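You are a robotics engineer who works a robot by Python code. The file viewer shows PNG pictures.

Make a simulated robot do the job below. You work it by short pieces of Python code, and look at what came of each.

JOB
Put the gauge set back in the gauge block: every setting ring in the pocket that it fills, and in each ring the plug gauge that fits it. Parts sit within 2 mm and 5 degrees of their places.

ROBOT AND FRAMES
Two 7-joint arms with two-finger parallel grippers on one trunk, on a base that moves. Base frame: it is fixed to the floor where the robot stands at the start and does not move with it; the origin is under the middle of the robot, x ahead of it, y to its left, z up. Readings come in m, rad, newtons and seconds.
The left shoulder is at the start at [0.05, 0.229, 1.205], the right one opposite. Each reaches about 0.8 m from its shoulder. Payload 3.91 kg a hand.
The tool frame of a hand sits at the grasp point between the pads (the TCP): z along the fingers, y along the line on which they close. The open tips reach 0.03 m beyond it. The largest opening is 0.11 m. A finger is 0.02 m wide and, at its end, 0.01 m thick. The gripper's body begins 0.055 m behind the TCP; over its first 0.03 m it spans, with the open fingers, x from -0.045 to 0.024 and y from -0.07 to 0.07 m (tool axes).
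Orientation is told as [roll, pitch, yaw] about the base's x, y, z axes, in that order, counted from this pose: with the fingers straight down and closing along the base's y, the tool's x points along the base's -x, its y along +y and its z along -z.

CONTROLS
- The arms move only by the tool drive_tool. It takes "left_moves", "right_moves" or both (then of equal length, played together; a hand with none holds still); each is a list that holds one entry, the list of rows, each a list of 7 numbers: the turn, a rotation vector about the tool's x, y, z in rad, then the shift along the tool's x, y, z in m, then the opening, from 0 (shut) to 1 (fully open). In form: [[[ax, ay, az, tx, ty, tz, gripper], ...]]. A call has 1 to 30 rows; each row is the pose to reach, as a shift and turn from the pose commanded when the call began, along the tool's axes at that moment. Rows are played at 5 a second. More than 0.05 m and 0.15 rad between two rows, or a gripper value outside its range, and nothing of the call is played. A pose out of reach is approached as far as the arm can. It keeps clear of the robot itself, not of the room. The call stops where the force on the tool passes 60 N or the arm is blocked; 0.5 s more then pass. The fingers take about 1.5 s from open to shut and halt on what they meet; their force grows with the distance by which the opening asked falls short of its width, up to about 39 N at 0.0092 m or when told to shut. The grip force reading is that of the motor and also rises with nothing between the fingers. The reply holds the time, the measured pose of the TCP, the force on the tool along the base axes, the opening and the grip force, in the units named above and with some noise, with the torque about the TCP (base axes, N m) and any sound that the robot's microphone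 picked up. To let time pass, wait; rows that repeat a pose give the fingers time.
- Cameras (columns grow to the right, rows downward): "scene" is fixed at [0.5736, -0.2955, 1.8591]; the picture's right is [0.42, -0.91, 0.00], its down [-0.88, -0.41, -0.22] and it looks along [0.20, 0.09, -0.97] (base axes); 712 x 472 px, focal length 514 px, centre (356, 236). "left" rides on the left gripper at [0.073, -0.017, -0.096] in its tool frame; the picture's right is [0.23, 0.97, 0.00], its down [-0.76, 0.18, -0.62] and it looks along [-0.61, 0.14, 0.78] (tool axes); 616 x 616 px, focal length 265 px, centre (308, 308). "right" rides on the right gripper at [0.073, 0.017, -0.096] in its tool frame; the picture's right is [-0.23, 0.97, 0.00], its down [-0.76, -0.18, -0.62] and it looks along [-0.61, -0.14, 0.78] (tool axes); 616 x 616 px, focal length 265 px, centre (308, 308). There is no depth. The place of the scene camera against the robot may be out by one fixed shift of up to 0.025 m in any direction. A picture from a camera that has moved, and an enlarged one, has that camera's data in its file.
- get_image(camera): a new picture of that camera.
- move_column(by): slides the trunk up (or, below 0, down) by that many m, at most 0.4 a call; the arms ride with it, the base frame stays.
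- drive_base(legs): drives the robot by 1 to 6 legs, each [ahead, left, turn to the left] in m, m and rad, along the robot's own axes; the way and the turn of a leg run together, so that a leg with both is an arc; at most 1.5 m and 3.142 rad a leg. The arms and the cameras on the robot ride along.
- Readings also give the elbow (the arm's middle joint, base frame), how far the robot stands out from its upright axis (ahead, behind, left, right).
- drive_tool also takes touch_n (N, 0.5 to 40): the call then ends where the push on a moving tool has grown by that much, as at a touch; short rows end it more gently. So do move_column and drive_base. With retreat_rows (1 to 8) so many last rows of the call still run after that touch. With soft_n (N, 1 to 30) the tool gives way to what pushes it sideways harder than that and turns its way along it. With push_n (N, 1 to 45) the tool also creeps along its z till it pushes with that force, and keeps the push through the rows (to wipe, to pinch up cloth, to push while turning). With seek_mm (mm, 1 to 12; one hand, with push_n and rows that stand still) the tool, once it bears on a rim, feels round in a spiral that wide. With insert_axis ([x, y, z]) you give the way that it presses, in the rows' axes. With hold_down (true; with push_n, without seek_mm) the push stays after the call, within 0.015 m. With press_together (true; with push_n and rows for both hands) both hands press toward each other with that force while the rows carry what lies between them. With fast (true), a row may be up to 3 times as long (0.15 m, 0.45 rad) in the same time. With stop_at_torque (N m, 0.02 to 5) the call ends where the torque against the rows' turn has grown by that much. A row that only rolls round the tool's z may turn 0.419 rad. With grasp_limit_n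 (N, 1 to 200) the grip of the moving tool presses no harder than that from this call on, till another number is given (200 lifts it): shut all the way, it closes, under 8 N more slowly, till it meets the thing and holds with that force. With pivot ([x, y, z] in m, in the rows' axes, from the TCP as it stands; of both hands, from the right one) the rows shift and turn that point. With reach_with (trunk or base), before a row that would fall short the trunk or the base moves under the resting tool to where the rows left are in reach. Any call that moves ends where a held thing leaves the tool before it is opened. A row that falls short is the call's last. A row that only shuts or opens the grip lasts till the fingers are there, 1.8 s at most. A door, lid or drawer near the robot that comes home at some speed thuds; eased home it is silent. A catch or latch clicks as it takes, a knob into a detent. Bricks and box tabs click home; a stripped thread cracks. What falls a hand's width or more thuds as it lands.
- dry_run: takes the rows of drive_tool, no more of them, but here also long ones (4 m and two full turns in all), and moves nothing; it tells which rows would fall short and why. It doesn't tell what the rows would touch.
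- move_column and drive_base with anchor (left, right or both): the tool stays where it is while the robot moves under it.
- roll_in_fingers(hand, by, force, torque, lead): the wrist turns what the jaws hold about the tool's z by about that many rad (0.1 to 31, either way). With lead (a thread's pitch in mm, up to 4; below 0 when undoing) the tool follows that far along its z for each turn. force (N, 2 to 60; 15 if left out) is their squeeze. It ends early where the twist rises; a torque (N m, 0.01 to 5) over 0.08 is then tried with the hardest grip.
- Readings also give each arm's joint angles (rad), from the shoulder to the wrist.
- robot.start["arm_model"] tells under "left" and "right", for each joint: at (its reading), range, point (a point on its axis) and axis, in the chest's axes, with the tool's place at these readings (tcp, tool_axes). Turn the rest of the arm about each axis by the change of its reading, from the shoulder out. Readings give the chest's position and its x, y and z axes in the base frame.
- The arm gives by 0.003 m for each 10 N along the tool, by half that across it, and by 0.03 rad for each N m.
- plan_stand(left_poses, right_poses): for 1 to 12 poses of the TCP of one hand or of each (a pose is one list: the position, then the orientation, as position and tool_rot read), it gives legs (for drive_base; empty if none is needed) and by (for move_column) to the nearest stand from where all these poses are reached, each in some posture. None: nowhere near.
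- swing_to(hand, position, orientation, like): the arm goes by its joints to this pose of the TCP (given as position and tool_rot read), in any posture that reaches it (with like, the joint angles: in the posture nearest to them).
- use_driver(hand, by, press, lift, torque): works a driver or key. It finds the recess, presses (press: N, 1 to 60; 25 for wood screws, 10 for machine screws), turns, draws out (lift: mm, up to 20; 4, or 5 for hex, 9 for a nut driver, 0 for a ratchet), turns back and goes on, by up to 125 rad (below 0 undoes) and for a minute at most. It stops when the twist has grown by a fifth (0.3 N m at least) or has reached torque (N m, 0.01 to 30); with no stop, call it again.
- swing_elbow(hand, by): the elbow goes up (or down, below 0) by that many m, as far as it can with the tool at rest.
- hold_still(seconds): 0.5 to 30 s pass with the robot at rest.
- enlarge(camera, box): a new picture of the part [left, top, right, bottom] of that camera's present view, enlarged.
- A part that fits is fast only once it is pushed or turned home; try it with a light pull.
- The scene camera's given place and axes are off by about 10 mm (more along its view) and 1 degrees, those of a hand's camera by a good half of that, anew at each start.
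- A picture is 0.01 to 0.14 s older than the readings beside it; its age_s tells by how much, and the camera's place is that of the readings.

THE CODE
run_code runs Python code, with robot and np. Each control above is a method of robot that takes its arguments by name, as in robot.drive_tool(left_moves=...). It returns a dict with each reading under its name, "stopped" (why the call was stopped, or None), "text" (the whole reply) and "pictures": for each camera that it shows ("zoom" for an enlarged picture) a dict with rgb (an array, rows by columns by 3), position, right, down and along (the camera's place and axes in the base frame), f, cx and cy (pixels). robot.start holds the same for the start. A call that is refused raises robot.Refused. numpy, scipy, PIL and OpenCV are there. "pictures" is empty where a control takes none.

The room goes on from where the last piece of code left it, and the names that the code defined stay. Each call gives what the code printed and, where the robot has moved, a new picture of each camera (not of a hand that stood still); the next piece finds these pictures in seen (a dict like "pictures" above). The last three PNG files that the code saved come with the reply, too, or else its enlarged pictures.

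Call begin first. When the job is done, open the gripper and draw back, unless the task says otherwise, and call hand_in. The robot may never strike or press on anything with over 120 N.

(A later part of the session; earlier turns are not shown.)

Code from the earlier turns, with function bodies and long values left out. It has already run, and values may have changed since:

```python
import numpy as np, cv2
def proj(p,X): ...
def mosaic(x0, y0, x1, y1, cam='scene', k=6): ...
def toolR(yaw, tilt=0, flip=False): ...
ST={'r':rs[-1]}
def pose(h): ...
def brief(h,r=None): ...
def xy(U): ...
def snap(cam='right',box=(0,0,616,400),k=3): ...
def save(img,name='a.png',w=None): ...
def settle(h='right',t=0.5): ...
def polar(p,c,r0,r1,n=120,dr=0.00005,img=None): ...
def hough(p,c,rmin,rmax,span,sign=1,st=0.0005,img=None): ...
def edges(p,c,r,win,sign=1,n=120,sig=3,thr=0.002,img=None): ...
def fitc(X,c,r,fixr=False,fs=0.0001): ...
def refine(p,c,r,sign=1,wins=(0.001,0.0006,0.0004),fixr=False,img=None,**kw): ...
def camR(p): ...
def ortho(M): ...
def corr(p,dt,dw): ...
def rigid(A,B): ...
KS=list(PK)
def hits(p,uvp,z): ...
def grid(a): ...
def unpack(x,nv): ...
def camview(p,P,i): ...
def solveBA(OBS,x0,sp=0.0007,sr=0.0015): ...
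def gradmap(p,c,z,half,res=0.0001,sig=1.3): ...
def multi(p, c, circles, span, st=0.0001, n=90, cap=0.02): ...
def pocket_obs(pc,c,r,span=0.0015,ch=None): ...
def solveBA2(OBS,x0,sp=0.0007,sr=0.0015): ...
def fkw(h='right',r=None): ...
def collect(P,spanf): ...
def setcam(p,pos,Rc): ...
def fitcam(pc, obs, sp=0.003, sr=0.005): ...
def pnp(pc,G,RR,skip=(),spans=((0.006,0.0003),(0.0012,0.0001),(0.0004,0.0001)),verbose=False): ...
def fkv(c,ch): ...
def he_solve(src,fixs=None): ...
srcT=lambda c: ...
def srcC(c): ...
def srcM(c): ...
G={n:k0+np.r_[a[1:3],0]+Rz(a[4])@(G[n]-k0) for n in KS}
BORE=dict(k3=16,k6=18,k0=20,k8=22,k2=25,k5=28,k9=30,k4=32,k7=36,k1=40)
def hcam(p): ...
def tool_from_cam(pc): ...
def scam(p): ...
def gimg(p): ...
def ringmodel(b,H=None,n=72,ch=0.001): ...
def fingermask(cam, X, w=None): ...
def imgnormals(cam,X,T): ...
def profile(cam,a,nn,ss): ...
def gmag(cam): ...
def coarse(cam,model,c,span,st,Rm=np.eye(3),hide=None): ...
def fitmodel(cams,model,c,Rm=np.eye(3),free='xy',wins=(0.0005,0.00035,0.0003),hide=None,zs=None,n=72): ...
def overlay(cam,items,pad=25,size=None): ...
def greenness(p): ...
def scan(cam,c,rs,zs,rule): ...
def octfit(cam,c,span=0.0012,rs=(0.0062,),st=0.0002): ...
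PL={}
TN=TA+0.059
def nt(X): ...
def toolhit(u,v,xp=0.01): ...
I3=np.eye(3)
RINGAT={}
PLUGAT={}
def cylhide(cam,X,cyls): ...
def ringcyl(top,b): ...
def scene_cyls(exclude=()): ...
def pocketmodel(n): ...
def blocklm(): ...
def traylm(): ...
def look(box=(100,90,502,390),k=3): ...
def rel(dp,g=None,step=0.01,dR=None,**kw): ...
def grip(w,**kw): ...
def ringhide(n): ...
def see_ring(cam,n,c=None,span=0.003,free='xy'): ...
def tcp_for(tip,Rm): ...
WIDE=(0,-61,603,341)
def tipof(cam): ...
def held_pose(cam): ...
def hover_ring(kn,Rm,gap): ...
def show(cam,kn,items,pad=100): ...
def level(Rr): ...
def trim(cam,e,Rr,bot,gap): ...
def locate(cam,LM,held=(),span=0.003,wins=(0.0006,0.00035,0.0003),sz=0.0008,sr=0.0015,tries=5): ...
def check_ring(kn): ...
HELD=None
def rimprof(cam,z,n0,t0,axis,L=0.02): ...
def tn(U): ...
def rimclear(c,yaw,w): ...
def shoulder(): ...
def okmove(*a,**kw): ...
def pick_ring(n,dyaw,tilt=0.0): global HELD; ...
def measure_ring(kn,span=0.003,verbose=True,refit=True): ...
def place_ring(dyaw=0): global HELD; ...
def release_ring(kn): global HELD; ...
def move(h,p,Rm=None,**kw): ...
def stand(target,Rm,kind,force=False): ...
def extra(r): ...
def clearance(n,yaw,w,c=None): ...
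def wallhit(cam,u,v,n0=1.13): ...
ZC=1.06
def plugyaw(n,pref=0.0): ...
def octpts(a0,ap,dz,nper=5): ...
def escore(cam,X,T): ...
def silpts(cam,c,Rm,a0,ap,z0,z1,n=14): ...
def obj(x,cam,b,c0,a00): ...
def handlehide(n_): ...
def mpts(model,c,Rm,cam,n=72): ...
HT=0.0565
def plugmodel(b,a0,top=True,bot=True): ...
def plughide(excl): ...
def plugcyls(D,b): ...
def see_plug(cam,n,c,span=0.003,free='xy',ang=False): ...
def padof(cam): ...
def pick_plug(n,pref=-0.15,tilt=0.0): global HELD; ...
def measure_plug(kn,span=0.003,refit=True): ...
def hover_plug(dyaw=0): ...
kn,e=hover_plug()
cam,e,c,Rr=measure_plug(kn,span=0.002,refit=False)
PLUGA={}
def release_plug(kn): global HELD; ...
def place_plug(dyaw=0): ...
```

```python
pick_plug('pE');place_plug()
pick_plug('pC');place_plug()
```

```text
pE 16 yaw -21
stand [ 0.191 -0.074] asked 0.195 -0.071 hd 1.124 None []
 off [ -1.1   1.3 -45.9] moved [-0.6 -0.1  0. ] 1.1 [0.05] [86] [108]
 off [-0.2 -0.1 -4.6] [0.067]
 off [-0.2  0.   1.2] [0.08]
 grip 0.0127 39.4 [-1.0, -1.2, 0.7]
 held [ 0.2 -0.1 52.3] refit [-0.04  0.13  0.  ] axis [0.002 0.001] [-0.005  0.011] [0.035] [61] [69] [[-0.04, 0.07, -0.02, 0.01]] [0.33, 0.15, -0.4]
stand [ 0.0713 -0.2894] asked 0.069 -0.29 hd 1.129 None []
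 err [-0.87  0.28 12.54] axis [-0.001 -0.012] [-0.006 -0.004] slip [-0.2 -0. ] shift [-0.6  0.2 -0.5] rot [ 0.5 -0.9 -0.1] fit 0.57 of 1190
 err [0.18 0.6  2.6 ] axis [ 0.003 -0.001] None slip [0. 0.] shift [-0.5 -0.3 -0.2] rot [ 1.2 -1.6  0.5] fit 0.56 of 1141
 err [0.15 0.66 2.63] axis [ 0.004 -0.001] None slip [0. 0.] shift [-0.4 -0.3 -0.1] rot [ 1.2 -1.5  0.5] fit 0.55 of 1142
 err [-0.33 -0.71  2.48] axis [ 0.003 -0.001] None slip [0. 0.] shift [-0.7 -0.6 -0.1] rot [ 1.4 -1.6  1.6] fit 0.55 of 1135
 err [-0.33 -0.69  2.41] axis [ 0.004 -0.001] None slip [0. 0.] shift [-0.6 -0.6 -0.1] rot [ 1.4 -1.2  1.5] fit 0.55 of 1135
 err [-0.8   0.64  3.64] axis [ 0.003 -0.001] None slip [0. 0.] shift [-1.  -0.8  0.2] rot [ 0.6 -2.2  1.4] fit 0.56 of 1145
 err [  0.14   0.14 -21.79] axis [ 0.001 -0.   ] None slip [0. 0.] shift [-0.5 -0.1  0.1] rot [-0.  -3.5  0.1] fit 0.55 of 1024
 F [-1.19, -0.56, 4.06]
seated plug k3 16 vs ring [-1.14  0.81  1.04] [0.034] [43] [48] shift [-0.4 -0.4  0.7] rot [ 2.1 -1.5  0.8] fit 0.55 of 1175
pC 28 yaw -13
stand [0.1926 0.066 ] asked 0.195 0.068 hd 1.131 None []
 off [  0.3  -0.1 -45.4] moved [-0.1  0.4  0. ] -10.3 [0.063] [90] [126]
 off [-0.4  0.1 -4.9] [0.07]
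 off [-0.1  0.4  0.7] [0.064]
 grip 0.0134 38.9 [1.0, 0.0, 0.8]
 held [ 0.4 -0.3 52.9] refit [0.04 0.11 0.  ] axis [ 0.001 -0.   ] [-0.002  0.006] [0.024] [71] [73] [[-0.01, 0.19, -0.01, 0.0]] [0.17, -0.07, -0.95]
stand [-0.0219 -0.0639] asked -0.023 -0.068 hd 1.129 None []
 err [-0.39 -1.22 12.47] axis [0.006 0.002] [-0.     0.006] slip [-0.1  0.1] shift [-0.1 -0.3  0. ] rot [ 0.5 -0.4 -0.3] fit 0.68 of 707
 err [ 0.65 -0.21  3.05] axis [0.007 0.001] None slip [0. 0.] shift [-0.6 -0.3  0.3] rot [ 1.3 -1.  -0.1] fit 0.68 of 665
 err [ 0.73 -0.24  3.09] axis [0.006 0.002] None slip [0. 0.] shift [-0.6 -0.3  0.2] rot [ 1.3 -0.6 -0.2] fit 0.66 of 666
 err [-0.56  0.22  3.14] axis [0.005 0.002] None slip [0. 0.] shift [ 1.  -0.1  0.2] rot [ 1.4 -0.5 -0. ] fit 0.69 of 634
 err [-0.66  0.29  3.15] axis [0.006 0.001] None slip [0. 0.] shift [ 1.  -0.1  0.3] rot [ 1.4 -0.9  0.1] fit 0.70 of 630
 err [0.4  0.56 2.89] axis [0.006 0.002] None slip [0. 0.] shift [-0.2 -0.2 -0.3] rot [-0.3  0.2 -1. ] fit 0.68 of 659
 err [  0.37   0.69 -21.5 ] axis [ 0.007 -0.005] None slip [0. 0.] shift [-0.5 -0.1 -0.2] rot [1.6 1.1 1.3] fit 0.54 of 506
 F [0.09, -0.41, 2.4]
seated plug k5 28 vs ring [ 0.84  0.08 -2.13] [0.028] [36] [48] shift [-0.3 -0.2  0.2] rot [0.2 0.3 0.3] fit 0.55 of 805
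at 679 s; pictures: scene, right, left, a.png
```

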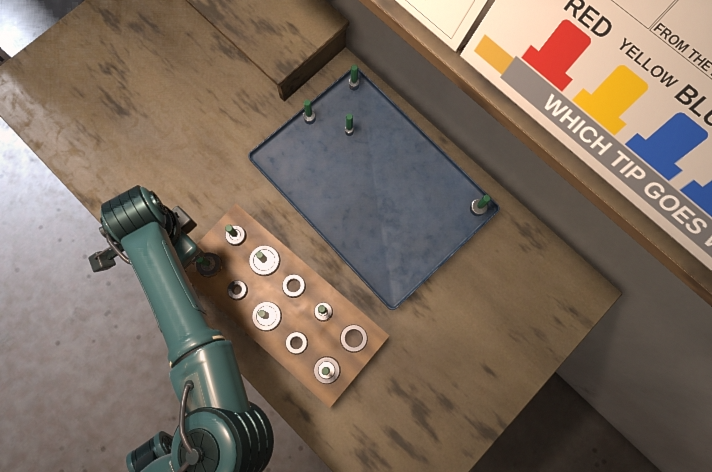

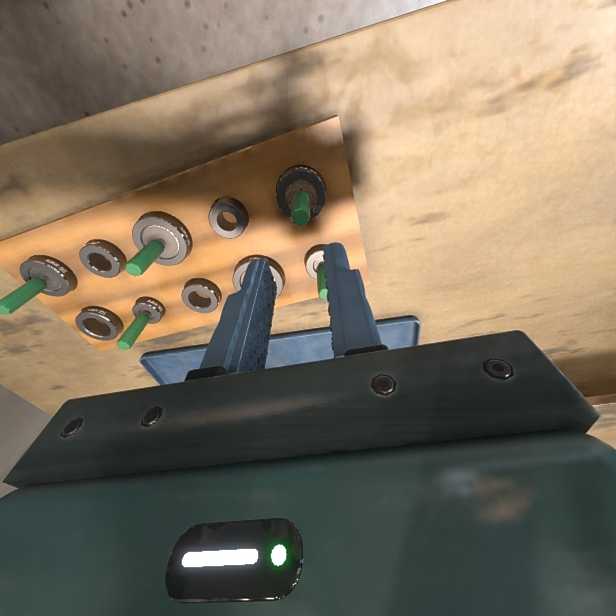

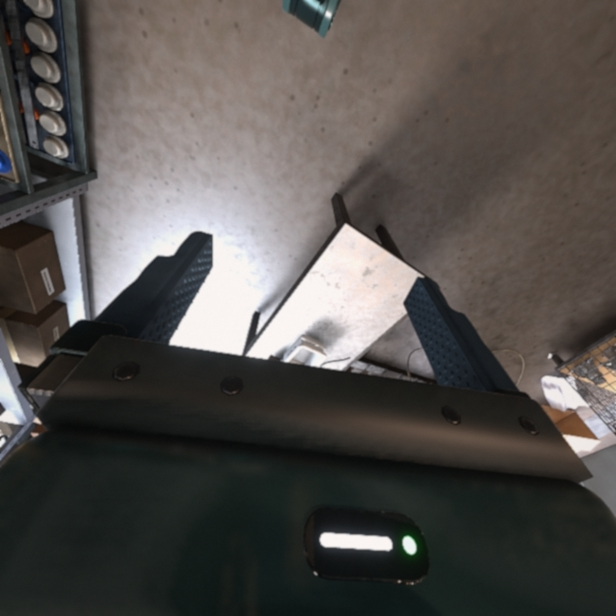

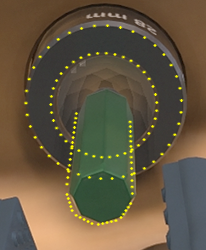

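```python
okmove(tn([0.50,0.30,ZC]))
def survey():
    settle();m=mosaic(170,195,400,411);m=scam(m);m['cam']='scene'
    out={}
    for kn in KS:
        b=BORE[kn];md=[ringmodel(b)[i] for i in ((0,1,3) if kn in PLUGAT else (0,1,2,3))]
        hide=lambda Pl,cam,c,Rm: cylhide(cam,c+Pl@Rm.T,scene_cyls((('r',kn),)))
        c=coarse(m,md,RINGAT[kn],0.0012,0.0002,hide=hide);c,_,info=fitmodel(m,md,c,hide=hide)
        out[kn]=c;print(kn,b,'from pocket',np.round((c-G[kn])[:2]*1000,2),'change',np.round((c-RINGAT[kn])[:2]*1000,2),info['med'],info['n'],info['of'])
    return m,out
M1,out=survey()
for kn,c in out.items():
    RINGAT[kn]=c
    if kn in PLUGAT: PLUGAT[kn]=c+[0,0,-0.0025]
save(M1['rgb'],w=900)
```

```text
k0 20 from pocket [0.06 0.44] change [0.36 0.7 ] [0.087] [161] [174]
k1 40 from pocket [-0.11 -0.4 ] change [ 0.08 -0.04] [0.069] [193] [210]
k2 25 from pocket [ 0.35 -0.35] change [-0.04  0.03] [0.099] [246] [288]
k3 16 from pocket [0.43 0.31] change [-0.1   0.07] [0.098] [169] [190]
k4 32 from pocket [0.21 0.01] change [-0.02 -0.06] [0.091] [226] [288]
k5 28 from pocket [0.21 0.26] change [0.39 0.54] [0.079] [176] [183]
k6 18 from pocket [ 0.56 -0.  ] change [-0.03  0.01] [0.076] [253] [288]
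k7 36 from pocket [ 0.28 -0.3 ] change [0.   0.08] [0.054] [184] [216]
k8 22 from pocket [ 0.13 -0.13] change [-0.15 -0.05] [0.107] [248] [288]
k9 30 from pocket [-0.31  0.43] change [-0.7   0.49] [0.081] [191] [216]
at 681 s; pictures: scene, right, a.png
```

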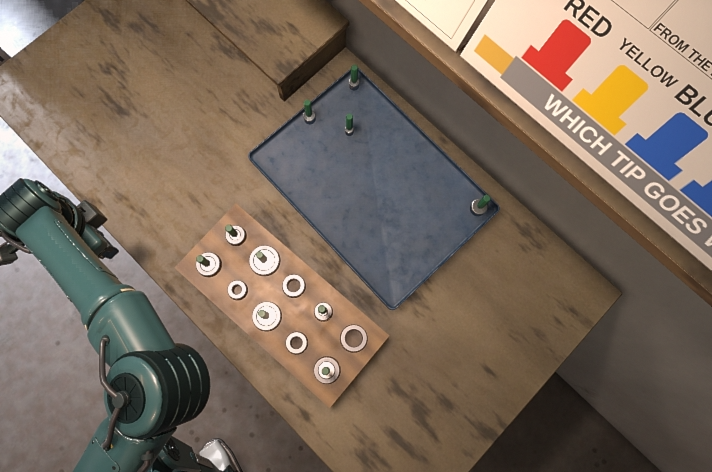

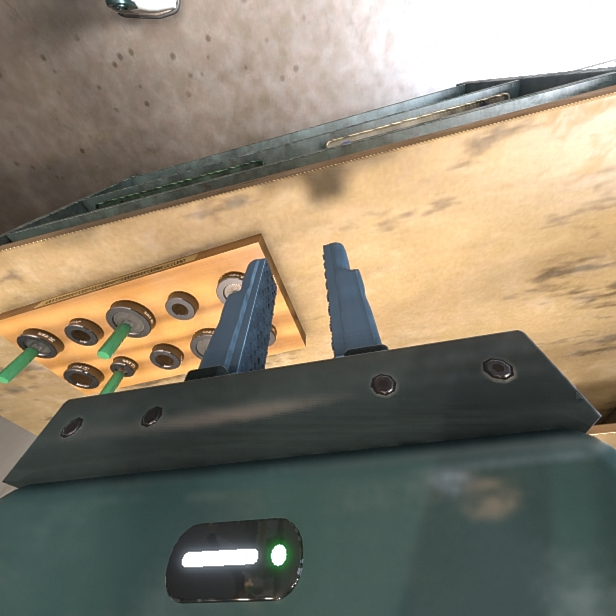

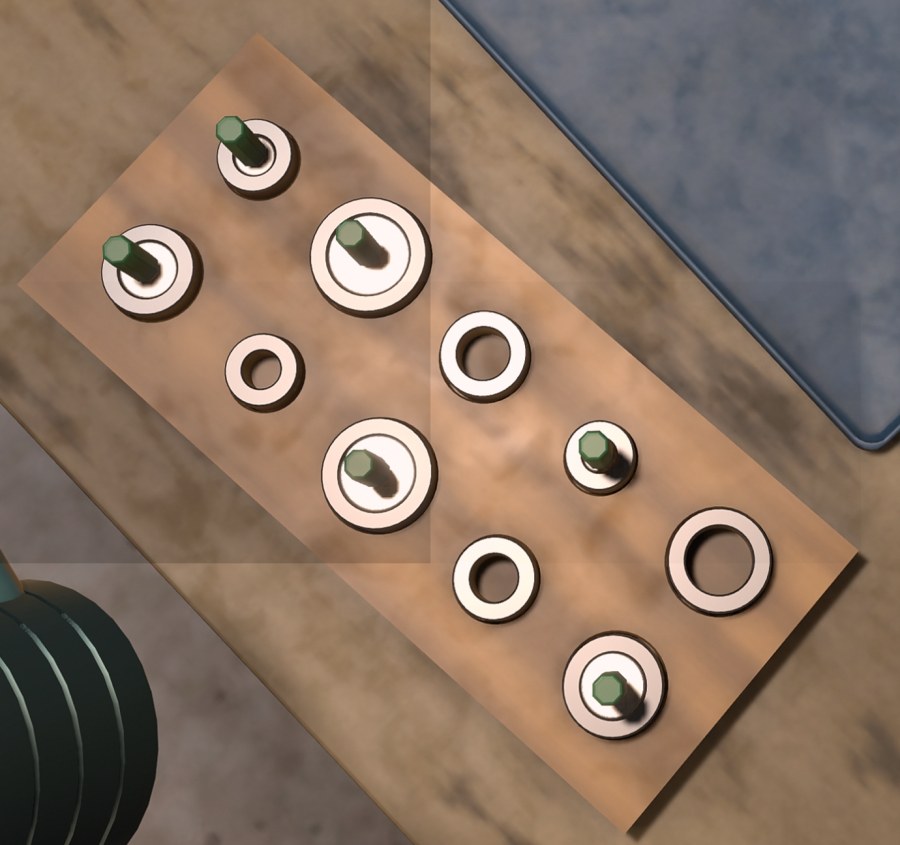

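```python
okmove(tn([0.58,0.22,ZC]))
pick_plug('pB');place_plug()
pick_plug('pD');place_plug()
```

```text
pB 25 yaw -28
stand [0.1922 0.1214] asked 0.195 0.122 hd 1.132 None []
 off [  0.1   1.5 -45.1] moved [-0.4  0.4  0. ] -10.3 [0.057] [96] [124]
 off [ 0.8  0.3 -4.5] [0.05]
 off [-1.1 -0.1  0.1] [0.056]
 off [-0.2  0.4  0.7] [0.067]
 grip 0.0133 38.8 [1.0, -0.1, -0.2]
 held [ 0.6  0.  52.9] refit [-0.05  0.07  0.  ] axis [-0.001 -0.   ] [-0.012  0.008] [0.047] [64] [73] [[-0.06, 0.07, -0.08, 0.04]] [0.12, -0.32, -1.15]
stand [ 0.0668 -0.21  ] asked 0.064 -0.215 hd 1.137 None []
 err [ 0.45  0.36 11.85] axis [ 0.004 -0.   ] [ 0.009 -0.012] slip [ 0.  -0.2] shift [-0.3 -0.3 -0.1] rot [ 0.4 -0.1  0. ] fit 0.67 of 1421
 err [0.75 0.65 2.85] axis [ 0.004 -0.   ] None slip [0. 0.] shift [ 0.2 -0.2  0.6] rot [0.9 0.7 0.6] fit 0.68 of 1349
 err [-0.04  0.19  3.61] axis [ 0.004 -0.   ] None slip [0. 0.] shift [0.  0.4 0.2] rot [0.1 0.5 0.1] fit 0.68 of 1360
 stop: stopped in row 19 (right hand): the force on the tool changed by as much as [0.6571, -0.1754, 0.9512] [-0.3, 0.4, 0.3]
 err [ -0.08   0.07 -21.18] axis [0.006 0.001] None slip [0. 0.] shift [-0.5  0.1  0.5] rot [-0.  -0.5 -0. ] fit 0.63 of 1174
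 F [-0.57, 0.12, 0.26]
seated plug k2 25 vs ring [-0.53  0.37  0.35] [0.031] [43] [48] shift [-0.4  0.1  0.8] rot [-0.1  0.3  0.7] fit 0.67 of 1476
pD 18 yaw 2
stand [0.2011 0.0877] asked 0.195 0.091 hd 1.136 None []
 off [ -0.4  -0.  -43.7] moved [-0.6  1.2  0. ] -4.6 [0.074] [95] [115]
 off [ 0.6  0.1 -4.3] [0.076]
 off [ 0.2 -0.4 -0.5] [0.097]
 grip 0.0129 38.9 [-0.5, 0.1, 0.1]
 held [-0.  -0.3 54.1] refit [-0.03  0.05  0.  ] axis [0.    0.001] [-0.009  0.   ] [0.025] [67] [74] [[-0.01, 0.07, -0.01, 0.01]] [0.11, 0.28, -0.89]
stand [-0.0183 -0.1414] asked -0.017 -0.144 hd 1.133 None []
 err [ 0.2  -0.49 13.01] axis [0.009 0.003] [0.001 0.005] slip [-0.1  0. ] shift [0.2 0.1 0.1] rot [ 0.8  1.3 -1. ] fit 0.72 of 934
 err [-0.61  0.17  2.94] axis [ 0.001 -0.001] None slip [0. 0.] shift [ 0.3 -0.1  0.7] rot [0.7 2.5 0.2] fit 0.72 of 853
 err [0.37 0.62 2.67] axis [ 0.001 -0.001] None slip [0. 0.] shift [0.3 0.1 0.6] rot [ 0.5  2.1 -0.2] fit 0.71 of 859
 err [-0.63  0.21  3.42] axis [ 0.001 -0.001] None slip [0. 0.] shift [ 0.1 -0.3  0.4] rot [0.2 2.9 0.7] fit 0.72 of 858
 err [-0.07 -0.7   3.28] axis [ 0.001 -0.001] None slip [0. 0.] shift [ 0.6 -0.4  0.2] rot [1.  1.7 0. ] fit 0.71 of 860
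 err [ 0.94 -0.3   3.08] axis [ 0.001 -0.001] None slip [0. 0.] shift [ 1.1 -0.2 -0. ] rot [0.9 1.4 1.1] fit 0.72 of 862
 err [ -0.04   0.08 -22.09] axis [-0. -0.] None slip [0. 0.] shift [0.3 0.  0.3] rot [ 0.4  1.  -0.4] fit 0.70 of 720
 F [-0.47, -0.4, 3.85]
seated plug k6 18 vs ring [-0.72  0.65  0.37] [0.041] [42] [48] shift [ 0.4 -0.2 -0. ] rot [ 1.  -0.  -0.8] fit 0.68 of 1012
at 764 s; pictures: scene, right, left, a.png
```

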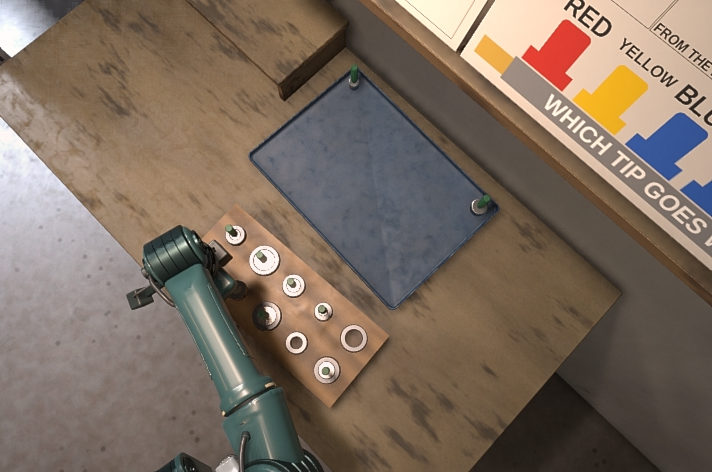

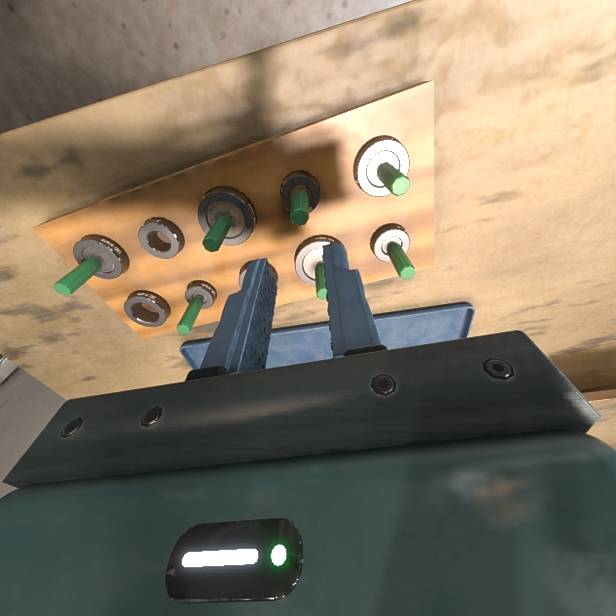

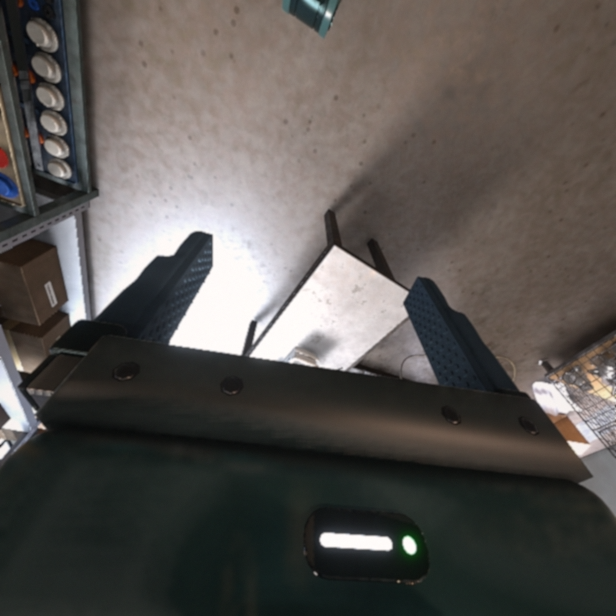

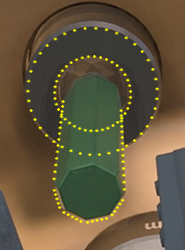

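```python
pick_plug('pJ',-0.2,0.3);print(ST['r']['right_joint angles']);place_plug()
```

```text
pJ 32 yaw -16
stand [ 0.1981 -0.1994] asked 0.195 -0.198 hd 1.131 None []
 off [ -0.    1.4 -46.3] moved [0.7 0.4 0. ] 8.0 [0.064] [118] [132]
 off [ 0.4  0.1 -3.4] [0.087]
 off [ 0.6 -0.6  0. ] [0.08]
 grip 0.0132 39.1 [0.1, 0.6, 0.2]
 held [10.8 -0.2 52. ] refit [-0.02  0.04  0.  ] axis [ 0.    -0.003] [-0.008  0.004] [0.044] [94] [94] [[0.03, -0.11, 0.1, -0.02]] [0.09, -0.05, -1.77]
[0.408, 1.854, -0.798, 0.826, -1.356, 1.276, -2.278]
stand [ 0.0076 -0.3682] asked 0.013 -0.366 hd 1.128 None []
 err [-0.08 -1.76 12.22] axis [0.007 0.   ] [-0.002 -0.003] slip [ 0. -0.] shift [0.2 0.3 0.5] rot [-0.9 -0.2 -0.4] fit 0.68 of 478
 err [ 0.24 -0.83  2.84] axis [0.007 0.   ] None slip [0. 0.] shift [0.4 0.1 0.1] rot [-0.2 -1.2 -0.4] fit 0.67 of 469
 err [-0.1   0.08  2.17] axis [0.007 0.   ] None slip [0. 0.] shift [-1.  -0.4  0.2] rot [-0.4 -0.7  0.3] fit 0.66 of 471
 err [  0.13   0.41 -21.57] axis [0.003 0.002] None slip [0. 0.] shift [-0.6  0.5  0.5] rot [-0.8 -2.1  0. ] fit 0.49 of 491
 F [-0.64, 0.1, 1.69]
seated plug k4 32 vs ring [ 0.88  0.05 -1.14] [0.053] [40] [48] shift [-0.3 -0.6  0.5] rot [0.1 0.8 0.3] fit 0.57 of 496
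at 803 s; pictures: scene, right, left, a.png
```

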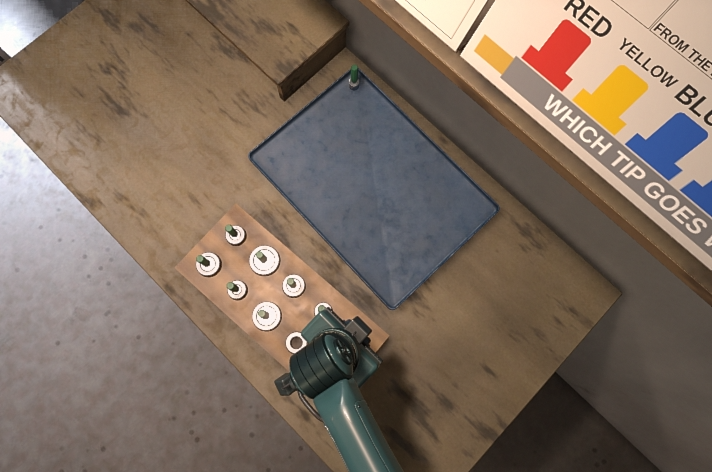

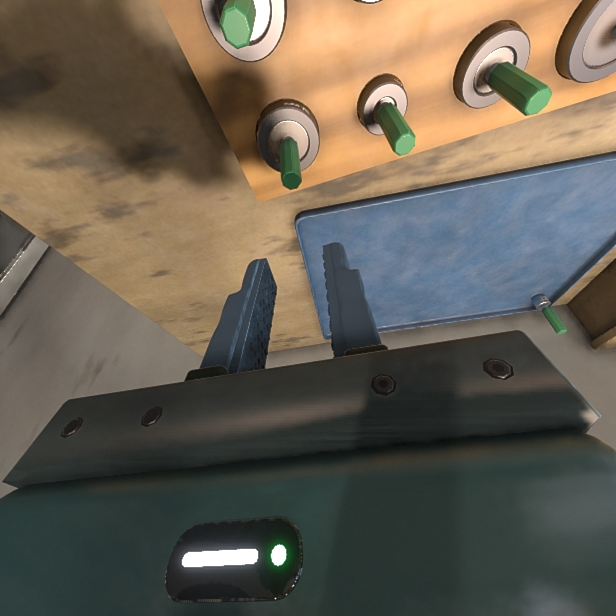

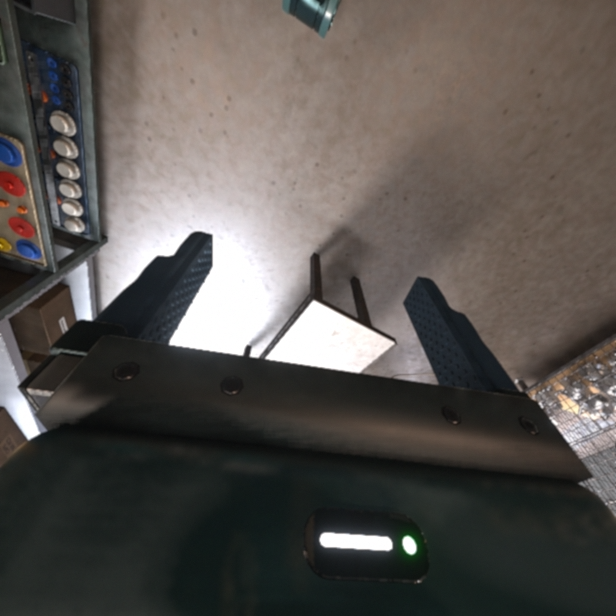

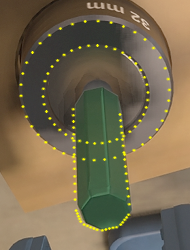

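```python
PL['pA']['a']=(TN+np.radians(-15))%(np.pi/4)
pick_plug('pA',-0.25,0.38);print(ST['r']['right_joint angles']);place_plug()
```

```text
pA 22 yaw -15
stand [0.1922 0.1781] asked 0.195 0.18 hd 1.134 None []
 off [  0.5  -1.  -44.4] moved [-0.9 -0.3  0. ] -11.5 [0.077] [92] [128]
 off [ 0.1  0.4 -3.7] [0.104]
 off [-0.   0.3  0.2] [0.107]
 grip 0.014 39.1 [-0.2, -0.1, 0.0]
 held [14.4 -0.2 50.6] refit [ 0.17 -0.11  0.  ] axis [ 0. -0.] [-0.002 -0.001] [0.056] [96] [103] [[0.03, -0.05, -0.0, -0.0]] [0.35, 0.07, -0.79]
[0.318, 1.829, -0.724, 0.754, -1.381, 1.218, -2.325]
stand [-0.0871 -0.2873] asked -0.083 -0.296 hd 1.136 None []
 err [-1.89  0.59 11.02] axis [0.001 0.01 ] [0.004 0.005] slip [ 0.3 -0.1] shift [-1.2 -0.3 -0.3] rot [-0.5 -0.7 -0.3] fit 0.63 of 865
 err [1.02 0.3  2.93] axis [-0.004 -0.002] None slip [0. 0.] shift [-0.1  0.1 -0. ] rot [-0.9 -0.2 -0.4] fit 0.62 of 820
 err [-0.95 -0.46  2.57] axis [-0.004 -0.002] None slip [0. 0.] shift [-0.3 -0.7 -0.5] rot [-1.1  1.1  0.5] fit 0.62 of 809
 err [ 0.68 -0.1   3.09] axis [-0.004 -0.002] None slip [0. 0.] shift [-0.1 -0.  -0. ] rot [-0.7  0.4  0.3] fit 0.63 of 821
 err [-0.35 -0.46  2.74] axis [-0.004 -0.002] None slip [0. 0.] shift [-0.5  0.6 -0.4] rot [-1.2 -0.9 -0.6] fit 0.63 of 824
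 err [ -0.18  -0.44 -21.84] axis [-0.006 -0.001] None slip [0. 0.] shift [-0.5  0.6 -0.3] rot [-1.7 -0.1 -0.4] fit 0.59 of 753
 F [-0.44, -0.19, 3.76]
seated plug k8 22 vs ring [ 3.   -1.95 -3.43] [0.02] [42] [48] shift [-0.1  1.1 -0.2] rot [-1.7  0.4 -1. ] fit 0.59 of 953
at 846 s; pictures: scene, right, left, a.png
```

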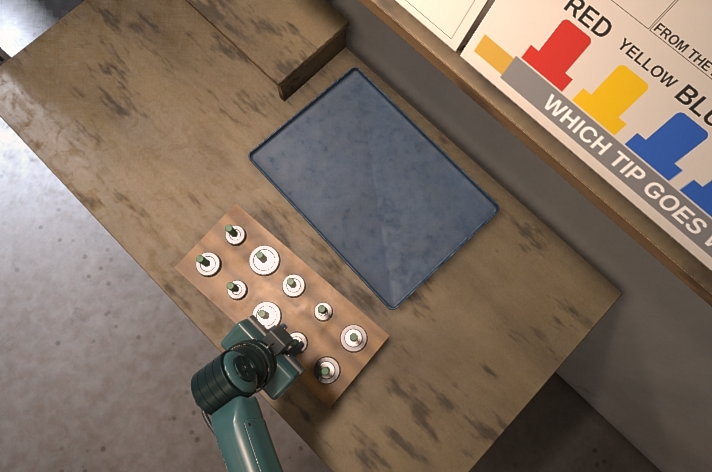

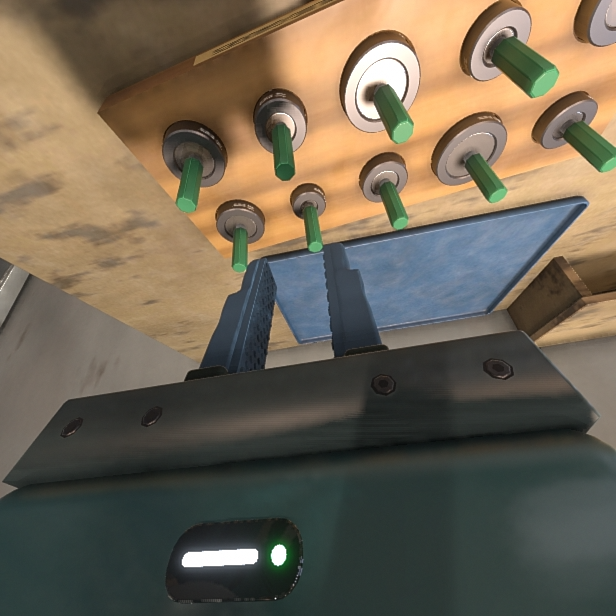

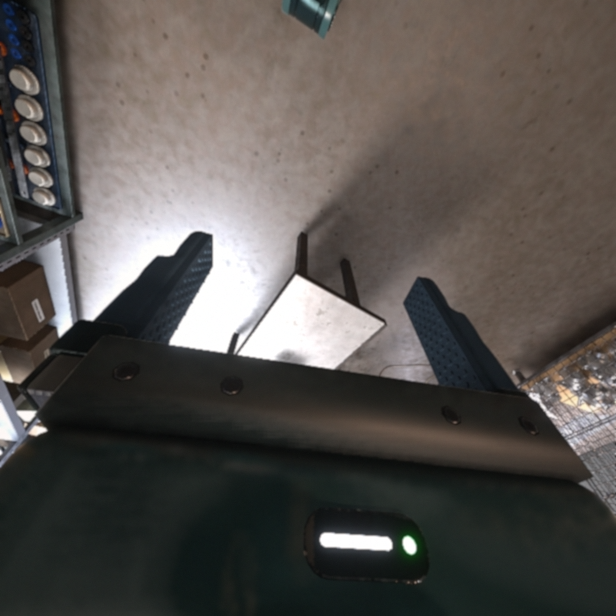

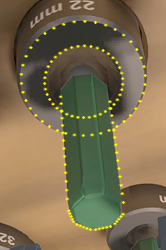

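```python
FV=[]
for U,yaw,tl in (([0.56,-0.03,1.075],TN+0.1,0.3),([0.55,0.12,1.075],TN+0.1,0.3)):
    okmove(tn(U),toolR(yaw,tl),g=1.0);settle();FV.append(hcam(snap(box=(0,-61,603,341))))
okmove(tn([0.40,0.15,1.12]),toolR(TN+0.3,0.0))
M2,out=survey()
for kn,c in out.items(): RINGAT[kn]=c;PLUGAT[kn]=c+[0,0,-0.0025]
FV=[locate(f_,blocklm(),span=0.002) for f_ in FV];print([f_['loc'] for f_ in FV])
def vis(cam,X):
    q=proj(cam,X);return 40<q[0]<cam['rgb'].shape[1]-40 and 230<q[1]<cam['rgb'].shape[0]-30 and not fingermask(cam,X[None])[0]
for kn in KS:
    b=BORE[kn];D=PLUGAT[kn];cams=[M2]+[f_ for f_ in FV if vis(f_,D) and vis(f_,D+[0,0,HT])]
    hide=lambda Pl,cam,c,Rm: cylhide(cam,c+Pl@Rm.T,scene_cyls((('r',kn),)))
    c,Rr,info=fitmodel(cams,[ringmodel(b)[i] for i in (0,1,3)],RINGAT[kn],free='xyzt',hide=hide)
    s_,ct,r_,a0=octfit(M2,D+[0,0,HT],span=0.0016,rs=(0.0059,))
    m=plugmodel(b,a0,bot=False)[1:]
    hp=lambda Pl,cam,c,Rm: cylhide(cam,c+Pl@Rm.T,scene_cyls((('r',kn),('p',kn))))
    cp,_,ip=fitmodel(cams,m,ct-[0,0,HT],free='xyz',hide=hp,wins=(0.001,0.0007,0.0004,0.0003))
    print(b,'ring',np.round((c-G[kn]-[0,0,0.013])*1000,1),'tilt deg',round(np.degrees(np.linalg.norm(Rr[:2,2])),1),'| plug',np.round((cp-G[kn]-[0,0,0.0105])*1000,1),len(cams),ip['med'])
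save(M2['rgb'],w=900);save(FV[1]['rgb'][183:][::-1,::-1],'b.png',w=1200)
```

```text
k0 20 from pocket [0.06 0.45] change [0. 0.] [0.088] [160] [174]
k1 40 from pocket [-0.09 -0.4 ] change [ 0.01 -0.  ] [0.069] [195] [210]
k2 25 from pocket [ 0.35 -0.35] change [-0.  0.] [0.078] [171] [201]
k3 16 from pocket [0.44 0.32] change [0.01 0.01] [0.1] [168] [190]
k4 32 from pocket [0.19 0.48] change [-0.01  0.46] [0.083] [190] [216]
k5 28 from pocket [0.12 1.12] change [-0.09  0.86] [0.11] [69] [182]
k6 18 from pocket [0.31 0.32] change [-0.25  0.32] [0.107] [158] [172]
k7 36 from pocket [ 0.28 -0.3 ] change [-0.  0.] [0.057] [183] [216]
k8 22 from pocket [-0.25 -0.34] change [-0.38 -0.22] [0.086] [165] [200]
k9 30 from pocket [-0.31  0.43] change [-0.01 -0.01] [0.08] [187] [216]
['shift [ 0.2 -0.5  0.5] rot [ 2.1 -0.5  0.5] fit 0.79 of 662', 'shift [ 0.3 -1.2  0.3] rot [1.6 0.3 0.1] fit 0.66 of 670']
20 ring [0.  0.4 0.3] tilt deg 0.2 | plug [-0.1  0.4  0.3] 3 [0.122, 0.166, 0.053]
40 ring [-0.1 -0.4 -0. ] tilt deg 0.2 | plug [-0.1 -0.4  0.2] 2 [0.11, 0.123]
25 ring [ 0.3 -0.4  0. ] tilt deg 0.3 | plug [ 0.1 -0.3  0.3] 3 [0.046, 0.107, 0.132]
16 ring [0.4 0.3 0.1] tilt deg 0.4 | plug [ 0.2  0.2 -0. ] 2 [0.083, 0.1]
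32 ring [ 0.2  0.5 -0.2] tilt deg 0.2 | plug [0.1 0.5 0. ] 3 [0.07, 0.095, 0.131]
28 ring [ 0.1  1.2 -0. ] tilt deg 1.8 | plug [ 0.1  0.3 -1. ] 2 [0.091, 0.084]
18 ring [ 0.3  0.3 -0.1] tilt deg 0.2 | plug [ 0.5  0.2 -0.3] 3 [0.123, 0.097, 0.041]
36 ring [ 0.3 -0.3 -0.1] tilt deg 0.2 | plug [ 0.4 -0.4 -0.2] 3 [0.158, 0.049, 0.092]
22 ring [-0.3 -0.4 -0. ] tilt deg 0.3 | plug [-0.2 -0.4 -0.4] 3 [0.097, 0.135, 0.066]
30 ring [-0.3  0.4 -0.1] tilt deg 0.1 | plug [-0.4  0.4 -0.4] 3 [0.049, 0.102, 0.053]
at 853 s; pictures: scene, right, a.png, b.png
```

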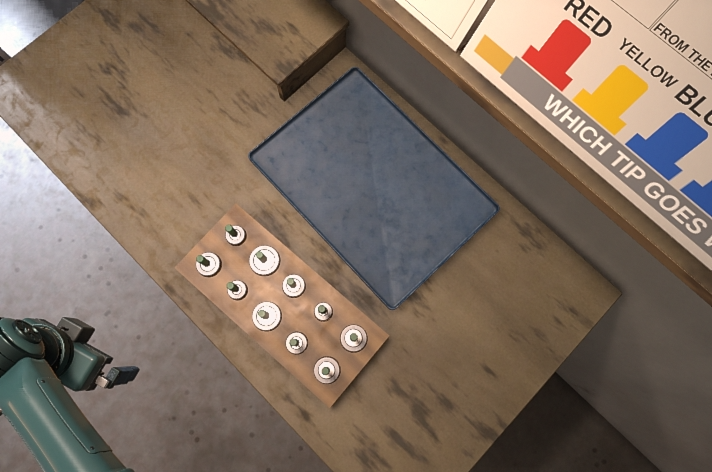

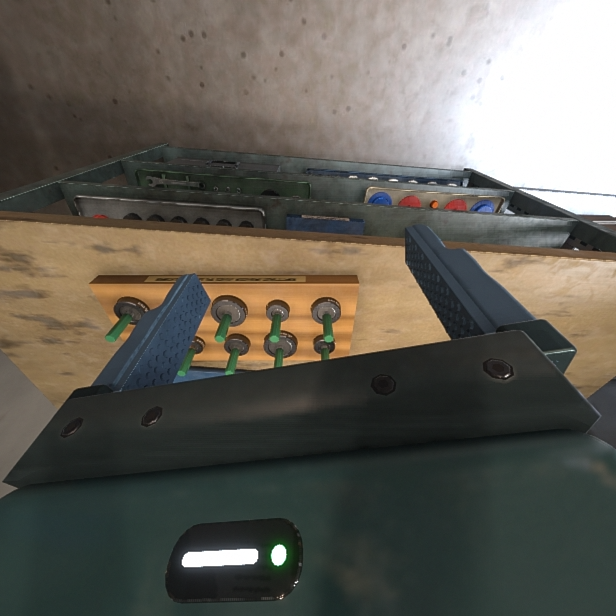

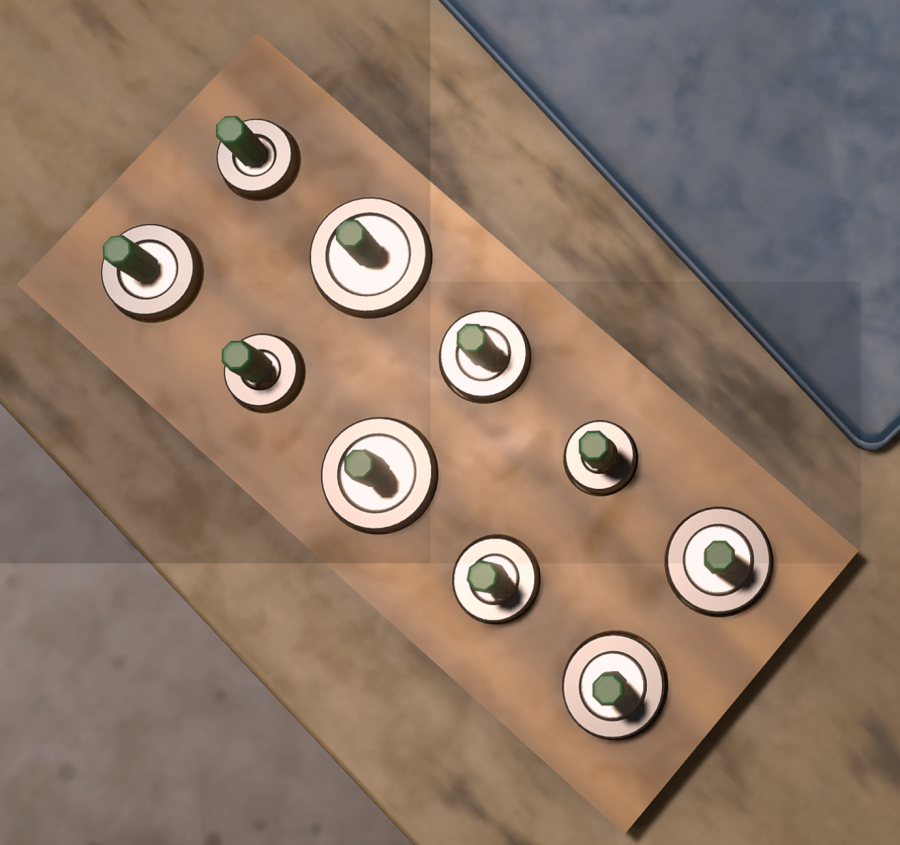

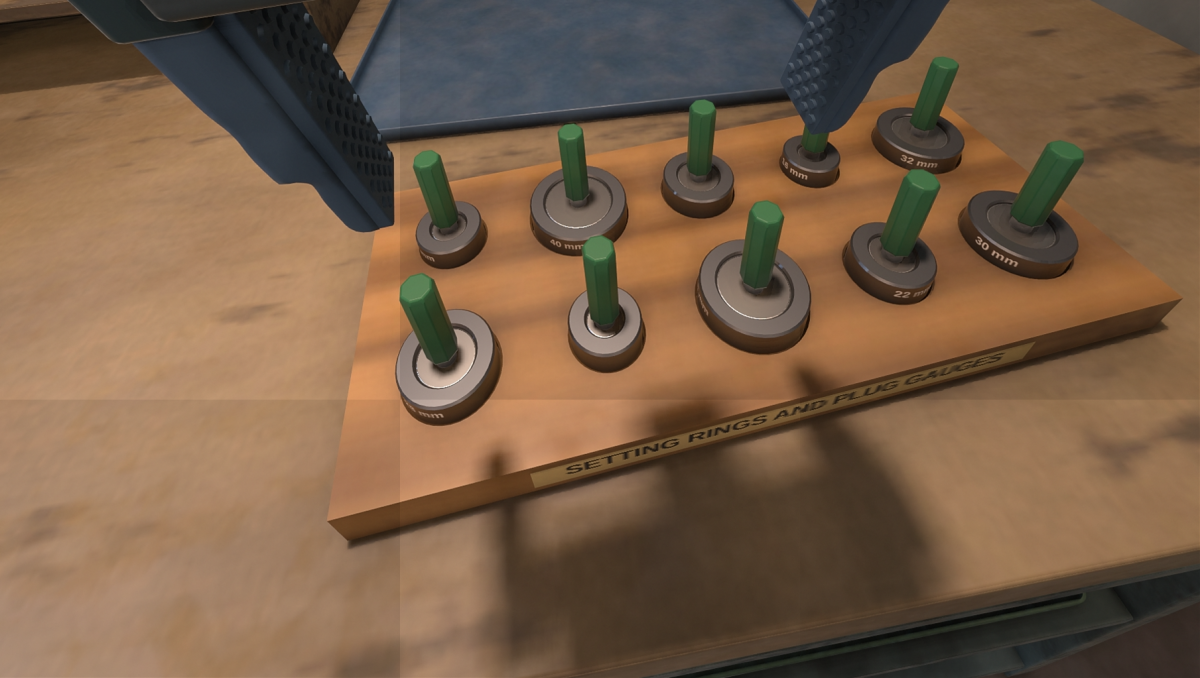

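```python
kn='k5';RINGAT[kn]=G[kn]+[0.0002,0.00026,0.013];PLUGAT[kn]=RINGAT[kn]+[0,0,-0.0025]
hide=lambda Pl,cam,c,Rm: cylhide(cam,c+Pl@Rm.T,scene_cyls((('r',kn),)))
c,Rr,info=fitmodel([M2,FV[1]],[ringmodel(28)[i] for i in (0,1,3)],RINGAT[kn],free='xyzt',hide=hide)
print(np.round((c-G[kn]-[0,0,0.013])*1000,2),np.degrees(np.linalg.norm(Rr[:2,2])),info['n'],info['of'],info['med'])
print(brief('right'),brief('left'))
save(overlay(M2,[(ringmodel(28)[:2],c,Rr)],size=300))
```

```text
[ 0.24  0.3  -0.06] 0.1758611559996205 [178, 146] [183, 164] [0.09, 0.032]
t=852.7 p=[0.4267, 0.0083, 1.1211] rot=[0.002, 0.0, -0.035] F=[0.2, -0.3, 0.5] w=0.1099 gf=0.0 stop=None t=852.7 p=[-0.2615, 0.1708, 1.1304] rot=[0.004, 0.0, 1.441] F=[-0.4, 0.0, -0.2] w=0.1099 gf=0.1 stop=None
at 853 s; pictures: a.png
```

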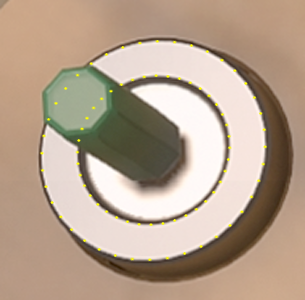

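Request:
hand_in()

```text
Handed in.
```

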